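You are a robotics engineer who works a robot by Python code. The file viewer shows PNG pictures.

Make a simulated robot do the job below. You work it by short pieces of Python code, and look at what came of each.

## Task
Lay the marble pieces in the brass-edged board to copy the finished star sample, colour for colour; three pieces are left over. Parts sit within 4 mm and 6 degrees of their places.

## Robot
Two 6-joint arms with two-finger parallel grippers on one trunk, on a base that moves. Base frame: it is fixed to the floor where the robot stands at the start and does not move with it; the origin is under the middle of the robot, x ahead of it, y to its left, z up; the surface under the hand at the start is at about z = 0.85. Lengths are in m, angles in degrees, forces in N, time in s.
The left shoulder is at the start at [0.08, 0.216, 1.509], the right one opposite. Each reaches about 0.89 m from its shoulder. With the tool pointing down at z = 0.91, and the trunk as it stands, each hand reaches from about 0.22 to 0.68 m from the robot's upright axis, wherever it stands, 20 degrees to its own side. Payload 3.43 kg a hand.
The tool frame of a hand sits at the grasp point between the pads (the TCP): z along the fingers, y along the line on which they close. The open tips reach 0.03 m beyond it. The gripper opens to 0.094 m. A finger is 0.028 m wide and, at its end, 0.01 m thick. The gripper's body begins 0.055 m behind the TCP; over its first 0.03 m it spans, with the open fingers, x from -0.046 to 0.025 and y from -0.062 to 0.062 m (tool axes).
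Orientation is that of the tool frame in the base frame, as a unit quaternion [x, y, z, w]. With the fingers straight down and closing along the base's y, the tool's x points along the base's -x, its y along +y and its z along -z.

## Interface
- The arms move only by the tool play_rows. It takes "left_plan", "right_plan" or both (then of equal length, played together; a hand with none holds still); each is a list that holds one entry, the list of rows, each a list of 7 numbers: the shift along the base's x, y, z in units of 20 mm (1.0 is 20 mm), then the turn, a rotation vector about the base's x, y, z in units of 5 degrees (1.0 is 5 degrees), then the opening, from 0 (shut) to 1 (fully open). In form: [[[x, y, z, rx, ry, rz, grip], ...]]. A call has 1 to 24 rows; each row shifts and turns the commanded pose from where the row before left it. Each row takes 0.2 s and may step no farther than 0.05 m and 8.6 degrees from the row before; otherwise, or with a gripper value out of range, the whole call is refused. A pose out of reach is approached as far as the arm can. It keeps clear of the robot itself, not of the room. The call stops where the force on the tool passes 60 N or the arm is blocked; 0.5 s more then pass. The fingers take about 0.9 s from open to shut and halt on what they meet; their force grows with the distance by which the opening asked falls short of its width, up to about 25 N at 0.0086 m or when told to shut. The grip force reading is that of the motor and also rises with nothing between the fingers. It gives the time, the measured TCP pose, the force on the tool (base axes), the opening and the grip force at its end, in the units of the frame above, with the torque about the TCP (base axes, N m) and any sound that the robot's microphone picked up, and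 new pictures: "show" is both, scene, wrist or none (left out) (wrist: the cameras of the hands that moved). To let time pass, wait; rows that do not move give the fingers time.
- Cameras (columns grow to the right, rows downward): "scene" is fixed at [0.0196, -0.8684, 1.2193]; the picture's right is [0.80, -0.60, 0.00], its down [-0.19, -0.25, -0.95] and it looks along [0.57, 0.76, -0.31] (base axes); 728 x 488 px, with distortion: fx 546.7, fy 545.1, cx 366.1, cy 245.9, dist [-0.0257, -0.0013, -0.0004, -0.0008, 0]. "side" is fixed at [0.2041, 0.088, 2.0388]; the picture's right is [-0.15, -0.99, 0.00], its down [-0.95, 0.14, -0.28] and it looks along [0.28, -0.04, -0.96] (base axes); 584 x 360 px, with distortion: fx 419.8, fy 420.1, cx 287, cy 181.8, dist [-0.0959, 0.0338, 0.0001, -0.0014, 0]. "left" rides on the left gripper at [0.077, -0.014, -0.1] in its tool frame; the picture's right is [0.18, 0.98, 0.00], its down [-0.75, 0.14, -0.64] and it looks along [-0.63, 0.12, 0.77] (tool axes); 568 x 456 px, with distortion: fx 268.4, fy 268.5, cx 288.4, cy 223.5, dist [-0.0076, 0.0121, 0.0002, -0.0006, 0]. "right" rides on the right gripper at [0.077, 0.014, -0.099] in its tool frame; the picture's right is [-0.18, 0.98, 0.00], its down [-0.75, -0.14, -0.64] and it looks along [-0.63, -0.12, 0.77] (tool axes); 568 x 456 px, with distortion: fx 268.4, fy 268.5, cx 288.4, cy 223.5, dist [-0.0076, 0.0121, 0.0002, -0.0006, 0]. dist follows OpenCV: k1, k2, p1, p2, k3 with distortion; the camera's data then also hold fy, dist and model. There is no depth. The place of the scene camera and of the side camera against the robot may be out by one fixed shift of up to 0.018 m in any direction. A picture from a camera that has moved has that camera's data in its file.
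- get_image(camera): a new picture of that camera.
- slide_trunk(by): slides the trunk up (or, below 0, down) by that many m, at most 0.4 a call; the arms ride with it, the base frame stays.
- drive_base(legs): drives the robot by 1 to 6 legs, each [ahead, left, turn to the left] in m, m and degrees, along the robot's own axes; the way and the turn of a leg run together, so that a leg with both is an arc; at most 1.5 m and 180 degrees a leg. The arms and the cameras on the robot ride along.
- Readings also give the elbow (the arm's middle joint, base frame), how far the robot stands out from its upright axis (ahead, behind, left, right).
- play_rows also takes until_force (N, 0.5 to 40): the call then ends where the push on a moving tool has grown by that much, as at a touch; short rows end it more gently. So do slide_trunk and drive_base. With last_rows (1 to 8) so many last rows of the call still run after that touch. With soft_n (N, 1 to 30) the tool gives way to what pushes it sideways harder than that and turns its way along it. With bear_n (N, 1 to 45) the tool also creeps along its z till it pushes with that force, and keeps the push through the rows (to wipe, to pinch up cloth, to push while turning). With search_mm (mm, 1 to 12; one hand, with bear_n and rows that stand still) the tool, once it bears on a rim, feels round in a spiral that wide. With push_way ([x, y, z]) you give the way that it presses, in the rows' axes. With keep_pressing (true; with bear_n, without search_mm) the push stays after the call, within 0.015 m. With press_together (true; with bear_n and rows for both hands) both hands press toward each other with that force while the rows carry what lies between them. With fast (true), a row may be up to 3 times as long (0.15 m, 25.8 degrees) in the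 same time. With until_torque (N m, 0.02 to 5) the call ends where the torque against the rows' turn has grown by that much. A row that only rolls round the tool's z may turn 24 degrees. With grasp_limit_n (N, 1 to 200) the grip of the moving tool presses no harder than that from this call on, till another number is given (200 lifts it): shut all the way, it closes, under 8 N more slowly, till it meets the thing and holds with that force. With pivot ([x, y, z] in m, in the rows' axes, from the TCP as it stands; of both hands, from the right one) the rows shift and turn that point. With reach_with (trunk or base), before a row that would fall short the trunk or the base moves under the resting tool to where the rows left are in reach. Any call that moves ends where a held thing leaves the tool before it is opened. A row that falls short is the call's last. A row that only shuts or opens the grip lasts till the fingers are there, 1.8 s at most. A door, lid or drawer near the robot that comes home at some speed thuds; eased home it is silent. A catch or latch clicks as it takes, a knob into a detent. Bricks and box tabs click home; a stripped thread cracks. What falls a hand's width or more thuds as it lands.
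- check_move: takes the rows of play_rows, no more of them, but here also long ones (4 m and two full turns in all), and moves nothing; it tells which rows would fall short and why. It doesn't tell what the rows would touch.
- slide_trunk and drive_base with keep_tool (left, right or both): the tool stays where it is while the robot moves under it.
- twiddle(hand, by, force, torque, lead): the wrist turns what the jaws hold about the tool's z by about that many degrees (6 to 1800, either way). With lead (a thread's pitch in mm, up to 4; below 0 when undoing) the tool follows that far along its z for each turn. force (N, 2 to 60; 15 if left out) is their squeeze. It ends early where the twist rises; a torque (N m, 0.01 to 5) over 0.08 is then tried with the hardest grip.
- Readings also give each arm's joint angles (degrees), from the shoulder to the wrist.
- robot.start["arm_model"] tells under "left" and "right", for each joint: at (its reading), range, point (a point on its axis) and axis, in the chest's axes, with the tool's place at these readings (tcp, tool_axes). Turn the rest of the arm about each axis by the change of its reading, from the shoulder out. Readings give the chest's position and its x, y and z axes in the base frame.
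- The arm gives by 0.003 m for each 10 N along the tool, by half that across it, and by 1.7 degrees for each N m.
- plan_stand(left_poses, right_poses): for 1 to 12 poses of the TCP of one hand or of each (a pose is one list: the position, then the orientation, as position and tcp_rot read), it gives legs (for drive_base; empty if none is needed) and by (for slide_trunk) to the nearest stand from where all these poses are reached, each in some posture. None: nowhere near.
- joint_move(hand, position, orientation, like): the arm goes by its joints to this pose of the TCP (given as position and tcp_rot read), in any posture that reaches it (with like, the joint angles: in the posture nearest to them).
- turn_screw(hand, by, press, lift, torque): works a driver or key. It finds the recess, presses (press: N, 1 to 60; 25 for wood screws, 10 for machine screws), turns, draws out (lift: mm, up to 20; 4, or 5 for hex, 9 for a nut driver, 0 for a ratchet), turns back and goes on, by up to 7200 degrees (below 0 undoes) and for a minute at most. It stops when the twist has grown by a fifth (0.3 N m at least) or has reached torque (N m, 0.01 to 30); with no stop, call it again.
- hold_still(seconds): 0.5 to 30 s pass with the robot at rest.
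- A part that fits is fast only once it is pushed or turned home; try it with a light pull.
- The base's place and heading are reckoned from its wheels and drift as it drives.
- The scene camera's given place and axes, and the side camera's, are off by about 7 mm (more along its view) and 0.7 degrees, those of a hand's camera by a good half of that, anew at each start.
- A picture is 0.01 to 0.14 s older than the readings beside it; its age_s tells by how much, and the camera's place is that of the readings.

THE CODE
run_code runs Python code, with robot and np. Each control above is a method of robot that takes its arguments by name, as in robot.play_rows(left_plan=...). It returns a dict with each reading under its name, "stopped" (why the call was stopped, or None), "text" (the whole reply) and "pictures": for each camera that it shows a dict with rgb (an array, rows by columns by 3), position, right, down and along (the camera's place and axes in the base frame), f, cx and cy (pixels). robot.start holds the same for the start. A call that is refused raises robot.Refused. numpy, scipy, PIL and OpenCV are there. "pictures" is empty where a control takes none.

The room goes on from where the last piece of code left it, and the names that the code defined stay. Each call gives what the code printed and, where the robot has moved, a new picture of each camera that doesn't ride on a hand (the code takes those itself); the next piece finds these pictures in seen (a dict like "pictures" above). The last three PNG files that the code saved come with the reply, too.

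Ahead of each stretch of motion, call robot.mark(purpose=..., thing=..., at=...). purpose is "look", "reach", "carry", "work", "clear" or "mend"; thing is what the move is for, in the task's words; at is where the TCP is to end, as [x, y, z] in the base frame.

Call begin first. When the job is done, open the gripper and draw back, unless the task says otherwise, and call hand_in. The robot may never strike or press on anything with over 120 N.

Request:
begin()

```text
The code runs in /workdir/runs/start0.
t: 0.0
left_position: [0.5693, 0.2893, 1.0671]
left_tcp_rot: [0.001, 1.0, 0.0, 0.0]
left_force: [0.1, 0.1, 0.1]
left_ft_torque: [0.04, 0.0, 0.0]
left_finger_gap: 0.094
left_gripper_force: 0.0
left_joint angles: [8.5, 24.5, 0.0, 86.3, 0.0, -110.8, -8.5]
left_elbow: [0.2641, 0.243, 1.1957]
right_position: [0.526, -0.1491, 1.0676]
right_tcp_rot: [0.0, 1.0, 0.001, 0.0]
right_force: [-0.6, 0.2, 0.7]
right_ft_torque: [-0.04, 0.05, -0.02]
right_finger_gap: 0.0941
right_gripper_force: 0.0
right_joint angles: [-8.4, 17.8, 0.0, 96.6, 0.0, -114.4, 8.4]
right_elbow: [0.2234, -0.1944, 1.1745]
trunk travel left (down, up): [-0.84, 0.0]
robot x, y, heading: [0.0004, -0.001, 0.1]
stands out: [0.615, 0.332, 0.351, 0.304]
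chest position: [-0.001, 0.0006, 1.5093]
chest axes: [[1.0, 0.0, -0.0003], [0.0, 1.0, 0.0], [0.0003, 0.0, 1.0]]
at 0 s; pictures: scene, side
```

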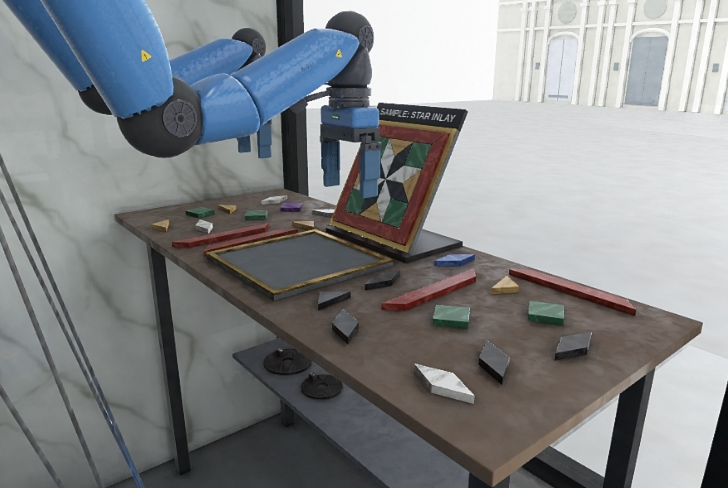

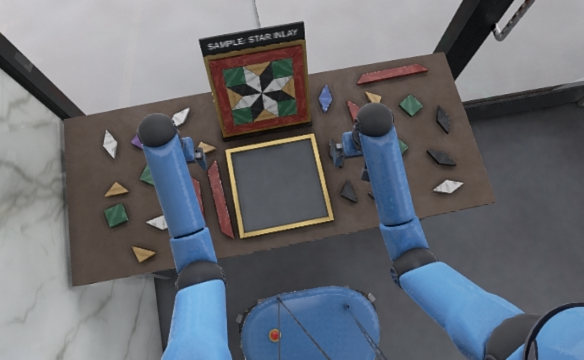

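```python
import numpy as np, cv2, json
from PIL import Image
print(robot.start.keys())
for k,v in robot.start.items():
    if k not in('pictures','text'): print(k,v)
P={}
for c in ['scene','side','left','right']:
    r=robot.get_image(camera=c)
    print(r.keys())
    p=r['pictures'][c]; P[c]=p
    print(c,{k:v for k,v in p.items() if k!='rgb'})
def up(img,s,name):
    Image.fromarray(cv2.resize(img,None,fx=s,fy=s,interpolation=cv2.INTER_CUBIC)).save(name)
up(P['side']['rgb'],3,'side.png'); up(P['left']['rgb'],2,'l.png'); up(P['right']['rgb'],2,'r.png')
```

```text
dict_keys(['stopped', 'text', 't', 'left_position', 'left_tcp_rot', 'left_force', 'left_ft_torque', 'left_finger_gap', 'left_gripper_force', 'left_joint angles', 'left_elbow', 'right_position', 'right_tcp_rot', 'right_force', 'right_ft_torque', 'right_finger_gap', 'right_gripper_force', 'right_joint angles', 'right_elbow', 'trunk travel left (down, up)', 'robot x, y, heading', 'stands out', 'chest position', 'chest axes', 'pictures', 'arm_model'])
stopped None
t 0.0
left_position [0.5693, 0.2893, 1.0671]
left_tcp_rot [0.001, 1.0, 0.0, 0.0]
left_force [0.1, 0.1, 0.1]
left_ft_torque [0.04, 0.0, 0.0]
left_finger_gap 0.094
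left_gripper_force 0.0
left_joint angles [8.5, 24.5, 0.0, 86.3, 0.0, -110.8, -8.5]
left_elbow [0.2641, 0.243, 1.1957]
right_position [0.526, -0.1491, 1.0676]
right_tcp_rot [0.0, 1.0, 0.001, 0.0]
right_force [-0.6, 0.2, 0.7]
right_ft_torque [-0.04, 0.05, -0.02]
right_finger_gap 0.0941
right_gripper_force 0.0
right_joint angles [-8.4, 17.8, 0.0, 96.6, 0.0, -114.4, 8.4]
right_elbow [0.2234, -0.1944, 1.1745]
trunk travel left (down, up) [-0.84, 0.0]
robot x, y, heading [0.0004, -0.001, 0.1]
stands out [0.615, 0.332, 0.351, 0.304]
chest position [-0.001, 0.0006, 1.5093]
chest axes [[1.0, 0.0, -0.0003], [0.0, 1.0, 0.0], [0.0003, 0.0, 1.0]]
arm_model {'left': {'at': [8.52, 24.54, 0.0, 86.26, 0.0, -110.8, -8.52], 'range': [[-107.0, 107.0], [-66.0, 124.0], [0.0, 0.0], [2.0, 147.0], [-164.0, 164.0], [-115.0, 115.0], [-172.0, 172.0]], 'point': [[0.0796, 0.2156, 0.1021], [0.0796, 0.2156, 0.0002], [0.1243, 0.2223, -0.0987], [0.2619, 0.2429, -0.314], [0.3688, 0.2589, -0.3125], [0.5684, 0.2888, -0.2358], [0.5685, 0.2888, -0.3058]], 'axis': [[-0.0003, 0.0, 1.0], [0.1481, -0.989, 0.0], [0.0, 0.0, 0.0], [0.1481, -0.989, 0.0], [-0.9244, -0.1384, -0.3554], [0.1481, -0.989, 0.0], [-0.0003, -0.0001, 1.0]], 'slides': [False, False, False, False, False, False, False], 'tcp': [0.5685, 0.2888, -0.4408], 'tool_axes': [[-1.0, 0.0, -0.0003], [0.0, 1.0, 0.0001], [0.0003, 0.0001, -1.0]]}, 'right': {'at': [-8.41, 17.82, 0.0, 96.6, 0.0, -114.42, 8.4], 'range': [[-107.0, 107.0], [-66.0, 124.0], [0.0, 0.0], [2.0, 147.0], [-164.0, 164.0], [-115.0, 115.0], [-172.0, 172.0]], 'point': [[0.0796, -0.2157, 0.1021], [0.0796, -0.2157, 0.0002], [0.1126, -0.2108, -0.1033], [0.2243, -0.1943, -0.3335], [0.331, -0.1785, -0.3251], [0.5254, -0.1498, -0.2358], [0.5255, -0.1498, -0.3058]], 'axis': [[0.0003, 0.0, -1.0], [0.1462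, -0.9893, 0.0], [0.0, 0.0, 0.0], [0.1462, -0.9893, 0.0], [0.9006, 0.1331, 0.4137], [0.1461, -0.9893, 0.0001], [0.0004, 0.0, -1.0]], 'slides': [False, False, False, False, False, False, False], 'tcp': [0.5255, -0.1498, -0.4408], 'tool_axes': [[-1.0, 0.0, -0.0004], [0.0, 1.0, 0.0], [0.0004, 0.0, -1.0]]}}
dict_keys(['stopped', 'text', 'taken', 'pictures'])
scene {'position': array([ 0.0196, -0.8684,  1.2193]), 'right': array([ 0.8022, -0.5971,  0.    ]), 'down': array([-0.1871, -0.2513, -0.9497]), 'along': array([ 0.5671,  0.7618, -0.3133]), 'f': 546.7, 'cx': 366.1, 'cy': 245.9, 'fy': 545.1, 'dist': array([-0.0257, -0.0013, -0.0004, -0.0008,  0.    ]), 'model': 'radial', 'age_s': 0.028}
dict_keys(['stopped', 'text', 'taken', 'pictures'])
side {'position': array([0.2041, 0.088 , 2.0388]), 'right': array([-0.1505, -0.9886,  0.    ]), 'down': array([-0.9483,  0.1443, -0.2827]), 'along': array([ 0.2795, -0.0425, -0.9592]), 'f': 419.8, 'cx': 287.0, 'cy': 181.8, 'fy': 420.1, 'dist': array([-0.0959,  0.0338,  0.0001, -0.0014,  0.    ]), 'model': 'radial', 'age_s': 0.019}
dict_keys(['stopped', 'text', 'taken', 'pictures'])
left {'position': array([0.4933, 0.2741, 1.167 ]), 'right': array([-0.1844,  0.9829,  0.0013]), 'down': array([0.7541, 0.1407, 0.6415]), 'along': array([ 0.6303,  0.1192, -0.7671]), 'f': 268.4, 'cx': 288.4, 'cy': 223.5, 'fy': 268.5, 'dist': array([-0.0076,  0.0121,  0.0002, -0.0006,  0.    ]), 'model': 'radial', 'age_s': 0.015}
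dict_keys(['stopped', 'text', 'taken', 'pictures'])
right {'position': array([ 0.4479, -0.1346,  1.1668]), 'right': array([0.183 , 0.9831, 0.0011]), 'down': array([ 0.7526, -0.1409,  0.6432]), 'along': array([ 0.6325, -0.1168, -0.7657]), 'f': 268.4, 'cx': 288.4, 'cy': 223.5, 'fy': 268.5, 'dist': array([-0.0076,  0.0121,  0.0002, -0.0006,  0.    ]), 'model': 'radial', 'age_s': 0.019}
at 0 s; pictures: side.png, l.png, r.png
```

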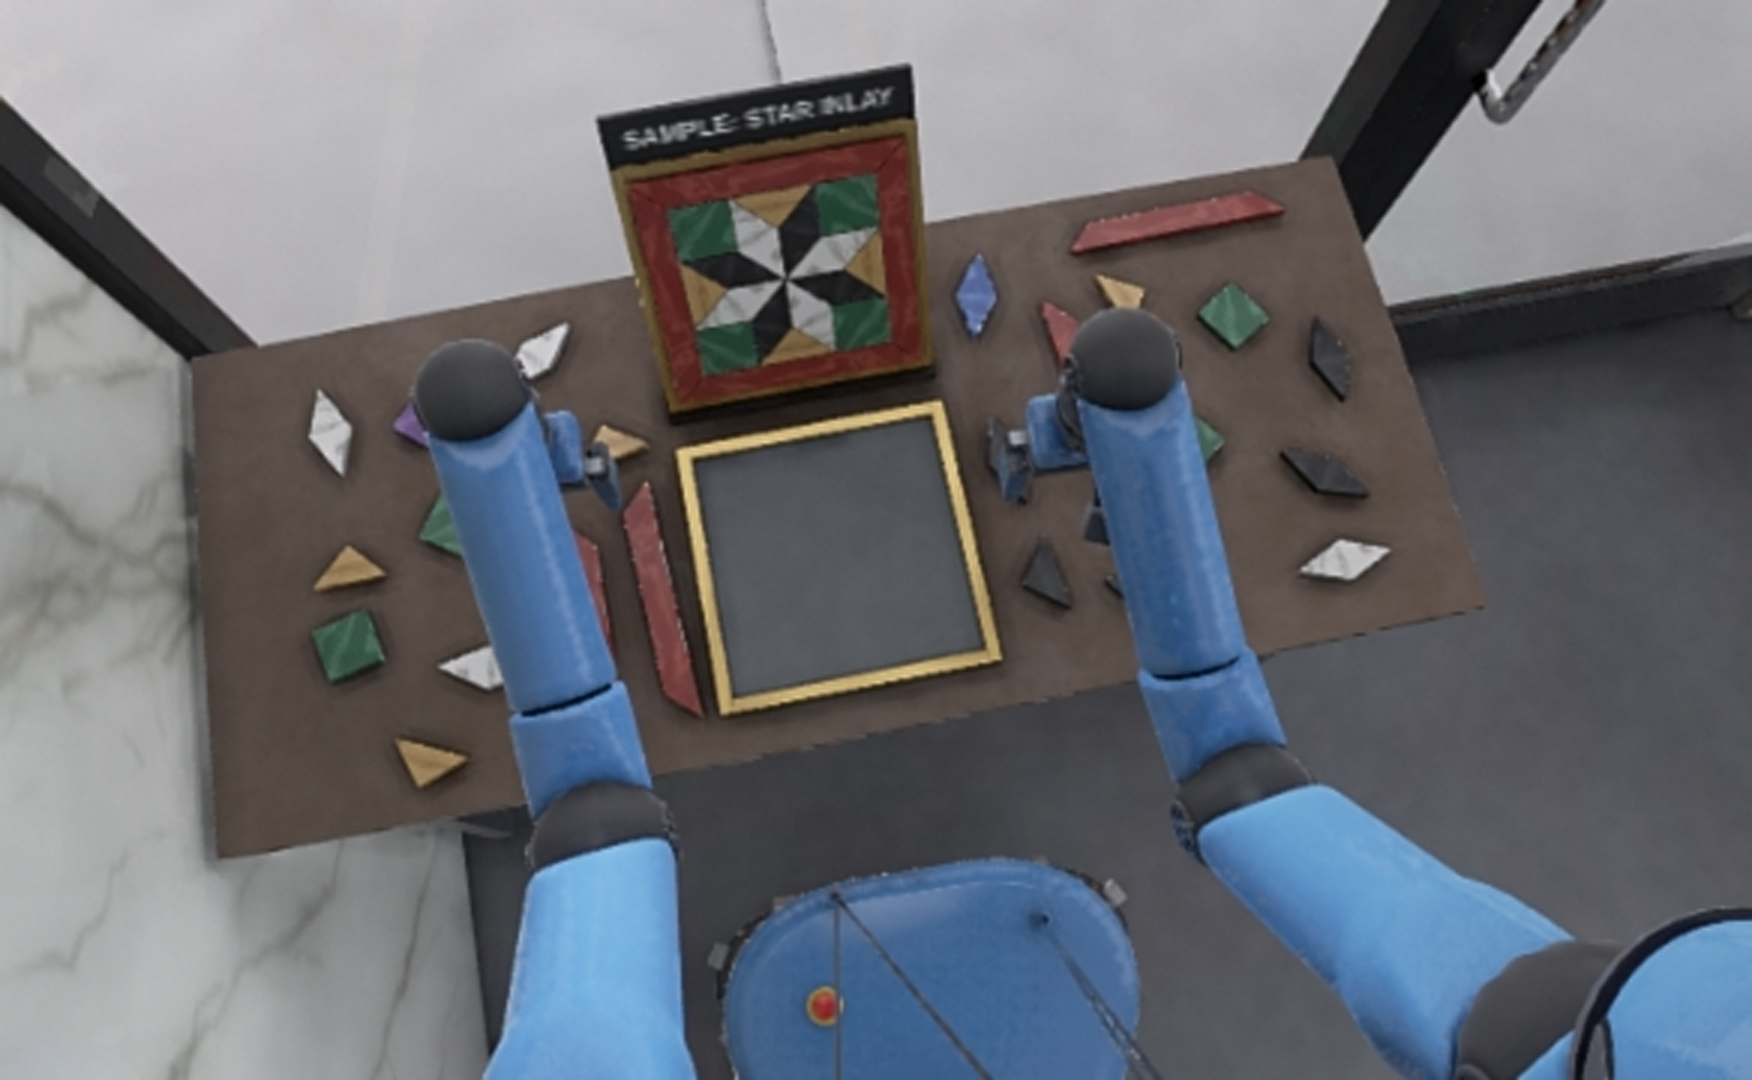

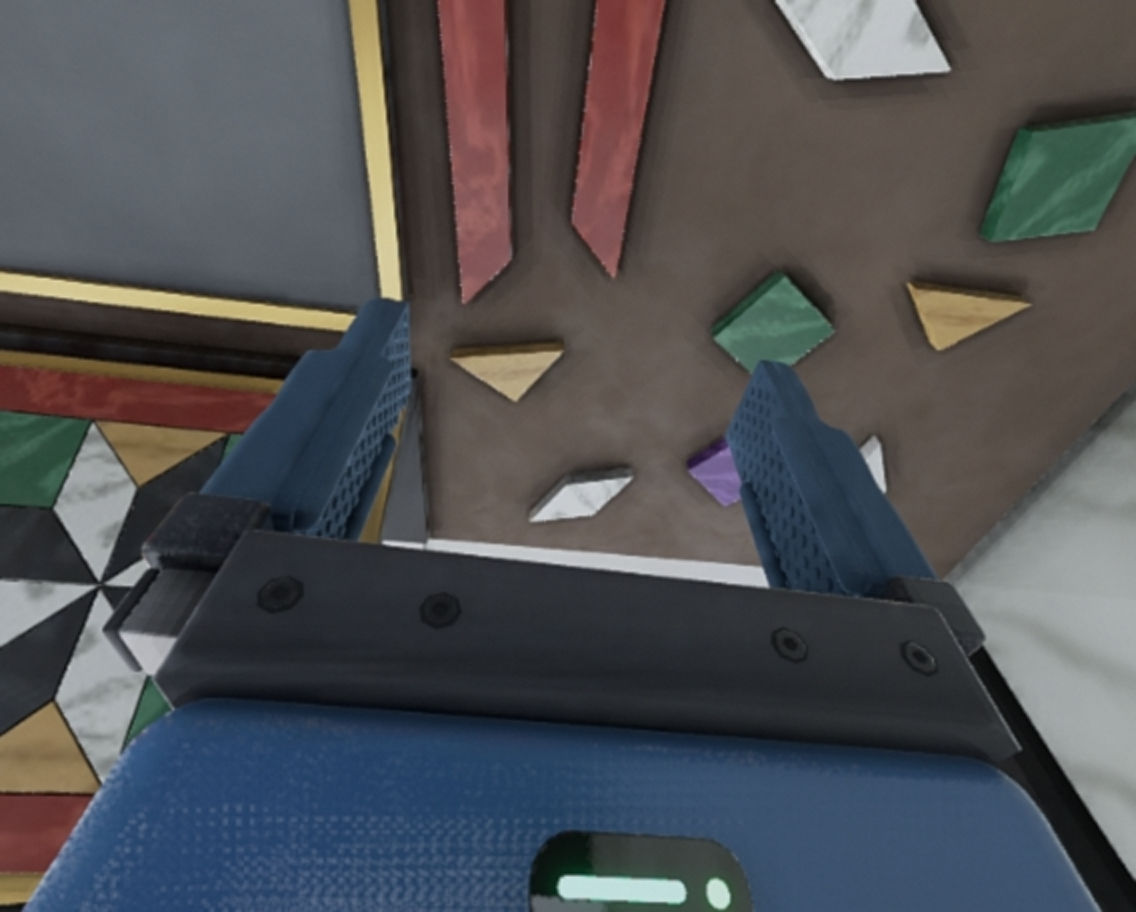

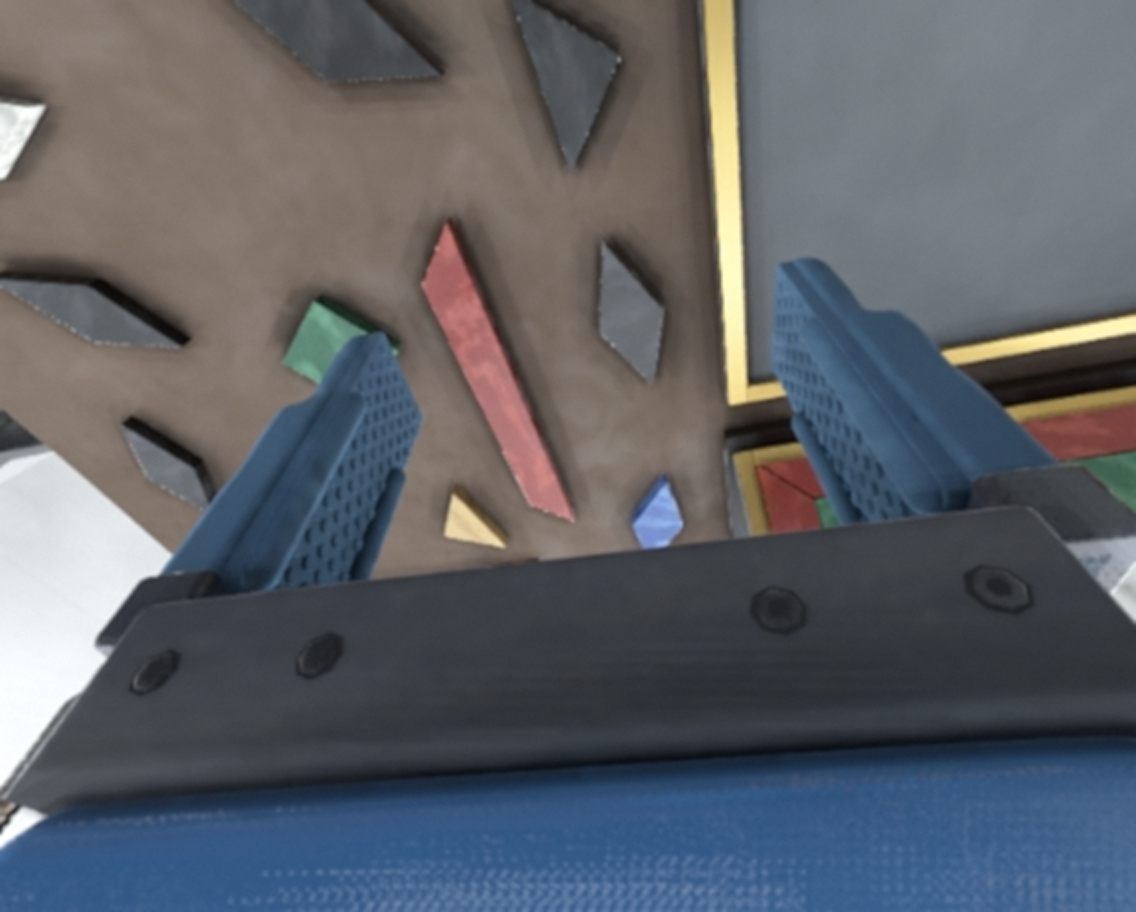

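```python
def cam_KD(p):
    K=np.array([[p['f'],0,p['cx']],[0,p.get('fy',p['f']),p['cy']],[0,0,1.]]); return K,np.array(p['dist'],float)
def cam_R(p): return np.array([p['right'],p['down'],p['along']],float)
def proj(p,X):
    X=np.asarray(X,float); sh=X.shape[:-1]
    Y=(X.reshape(-1,3)-p['position'])@cam_R(p).T
    x=Y[:,0]/Y[:,2]; y=Y[:,1]/Y[:,2]
    k1,k2,p1,p2,k3=p['dist']; r2=x*x+y*y
    f=1+k1*r2+k2*r2*r2+k3*r2**3
    xd=x*f+2*p1*x*y+p2*(r2+2*x*x); yd=y*f+p1*(r2+2*y*y)+2*p2*x*y
    uv=np.stack([p['f']*xd+p['cx'],p['fy']*yd+p['cy']],-1)
    uv[(Y[:,2]<0.01)|(r2>3)]=-1e4
    return uv.reshape(sh+(2,))
def ray(p,uv):
    K,D=cam_KD(p); uv=np.asarray(uv,float).reshape(-1,1,2)
    n=cv2.undistortPoints(uv,K,D).reshape(-1,2)
    d=np.c_[n,np.ones(len(n))]@cam_R(p)
    return d/np.linalg.norm(d,axis=1,keepdims=True)
def back(p,uv,z):
    d=ray(p,uv); t=(z-p['position'][2])/d[:,2]
    return p['position']+d*t[:,None]
def ortho(p,z,x0,x1,y0,y1,res=0.0005,grid=0.05):
    # picture: up=+x, left=+y
    xs=np.arange(x1,x0,-res); ys=np.arange(y1,y0,-res)
    X,Y=np.meshgrid(xs,ys,indexing='ij')
    uv=proj(p,np.stack([X,Y,np.full_like(X,z)],-1)).astype(np.float32)
    im=cv2.remap(p['rgb'],uv[...,0],uv[...,1],cv2.INTER_CUBIC)
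    im=np.ascontiguousarray(im)
    if grid:
        for x in np.arange(np.ceil(x0/grid)*grid,x1,grid):
            r=int(round((x1-x)/res)); cv2.line(im,(0,r),(12,r),(255,255,0),1); cv2.putText(im,'%.2f'%x,(14,r+4),0,0.4,(255,255,0),1)
        for y in np.arange(np.ceil(y0/grid)*grid,y1,grid):
            c=int(round((y1-y)/res)); cv2.line(im,(c,0),(c,12),(255,255,0),1); cv2.putText(im,'%.2f'%y,(c-16,24),0,0.4,(255,255,0),1)
    return im
def save(im,name): Image.fromarray(im).save(name)
save(ortho(P['side'],0.86,0.25,0.9,-0.65,0.7,0.0008),'o_side.png')
save(ortho(P['scene'],0.86,0.25,0.9,-0.65,0.7,0.0008),'o_scene.png')
up(P['scene']['rgb'][90:420,100:720],3,'scene.png')
```

```text
at 0 s; pictures: o_side.png, o_scene.png, scene.png
```

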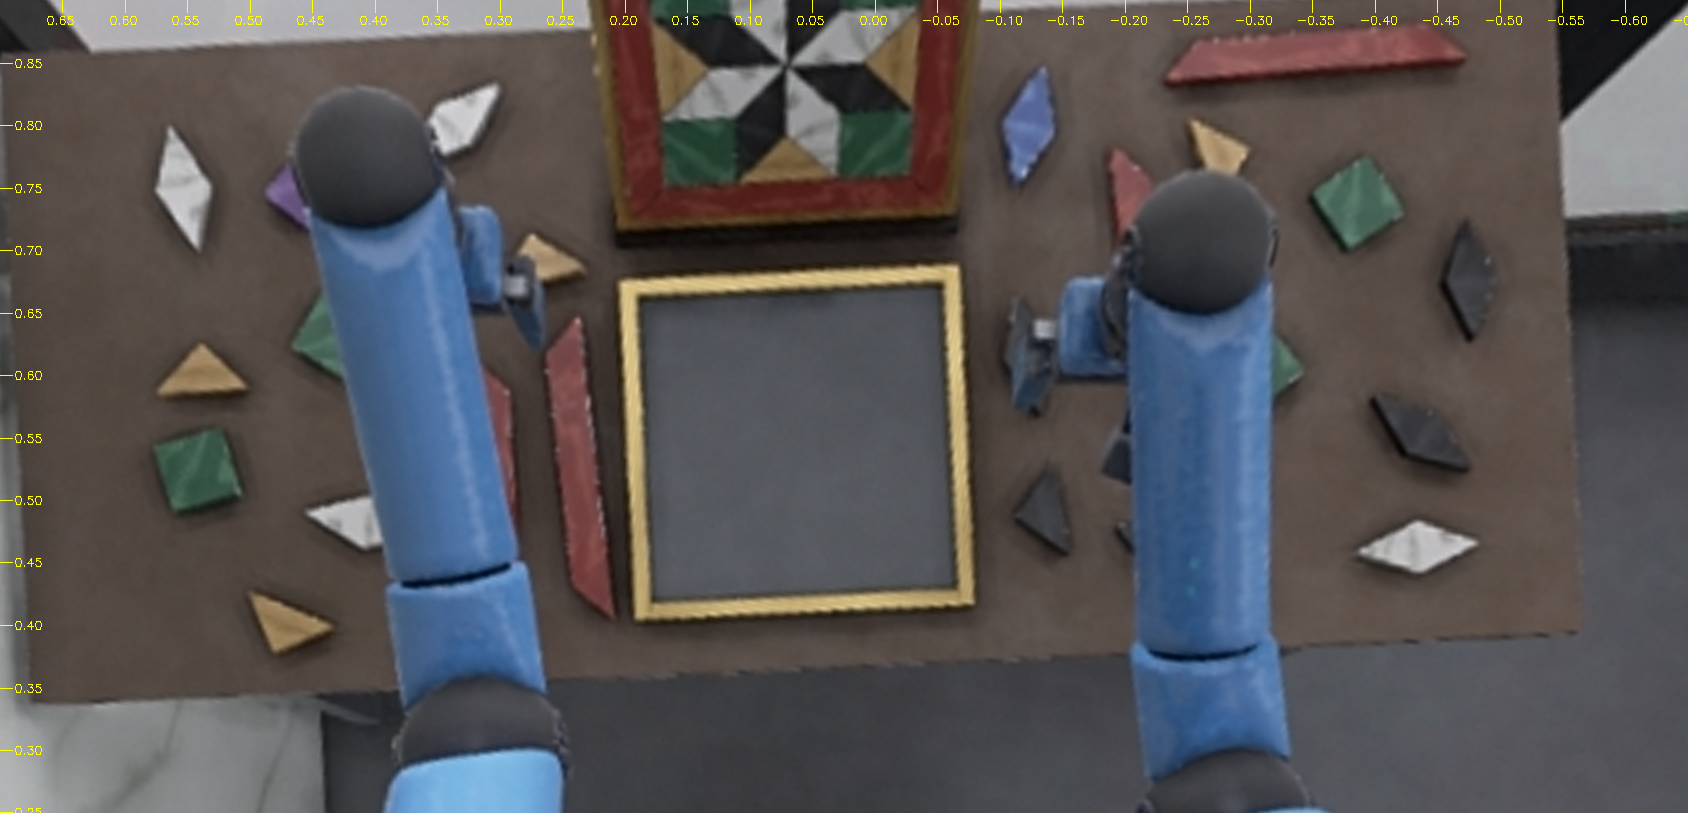

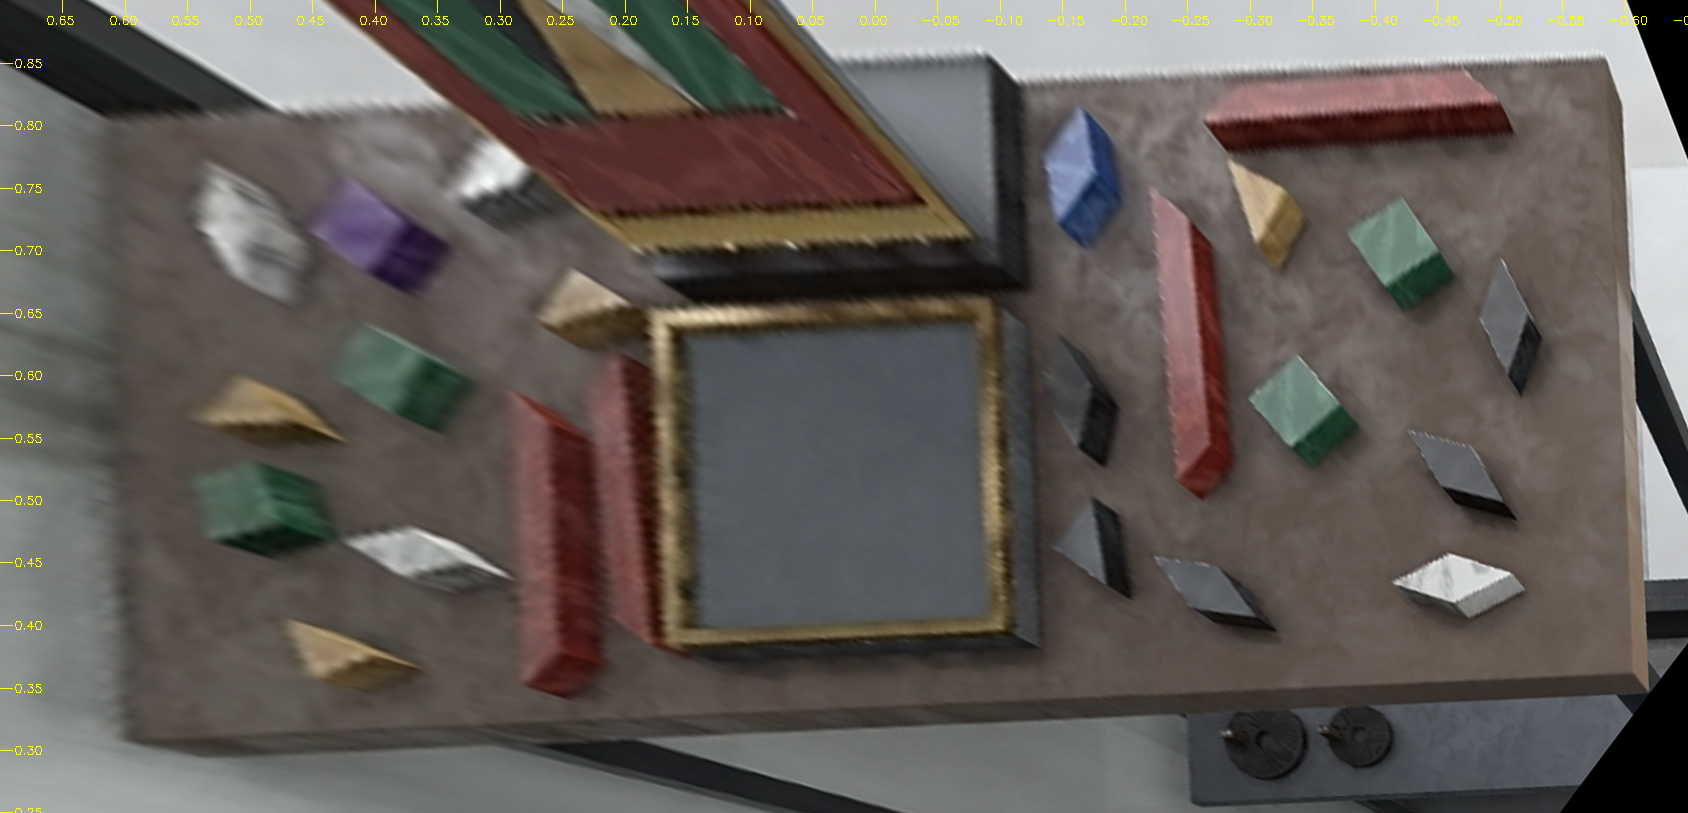

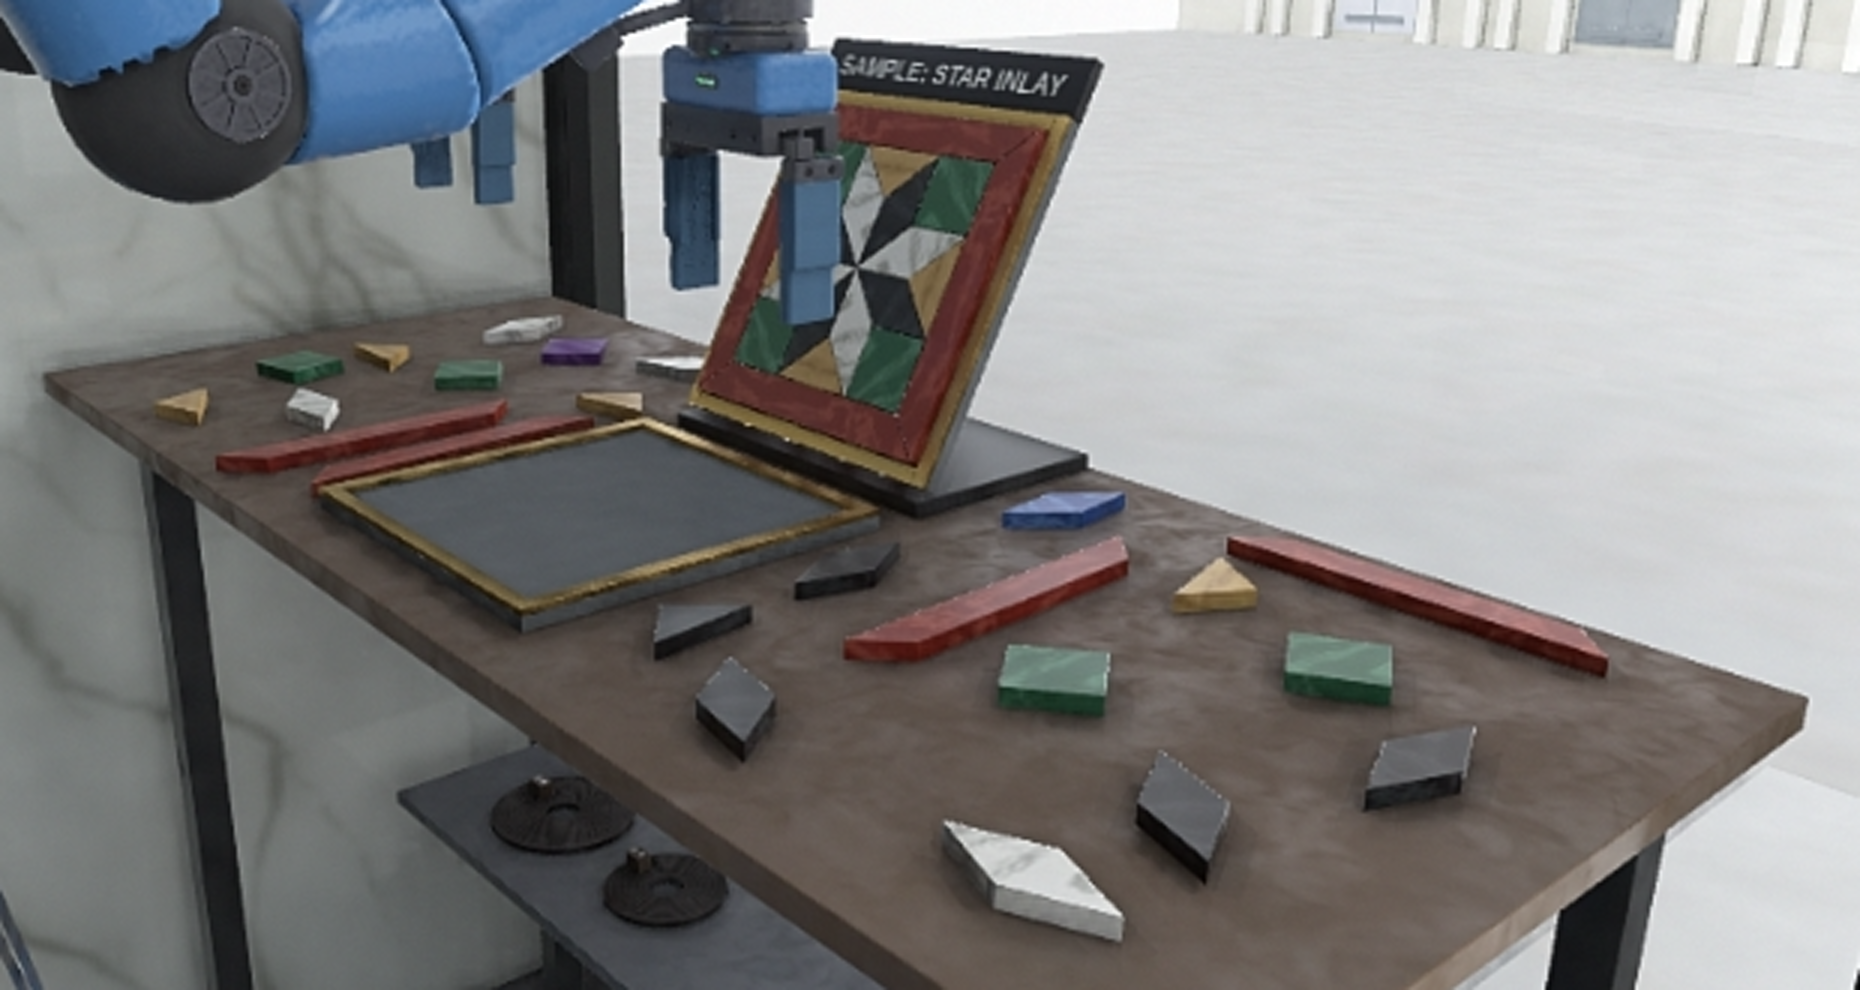

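```python
save(ortho(P['left'],0.862,0.40,0.85,0.0,0.62,0.0004),'o_l.png')
save(ortho(P['right'],0.862,0.40,0.85,-0.55,0.1,0.0004),'o_r.png')
up(P['side']['rgb'][15:245,190:345],6,'samp.png')
import os; print(os.cpu_count())
```

```text
2
at 0 s; pictures: o_l.png, o_r.png, samp.png
```

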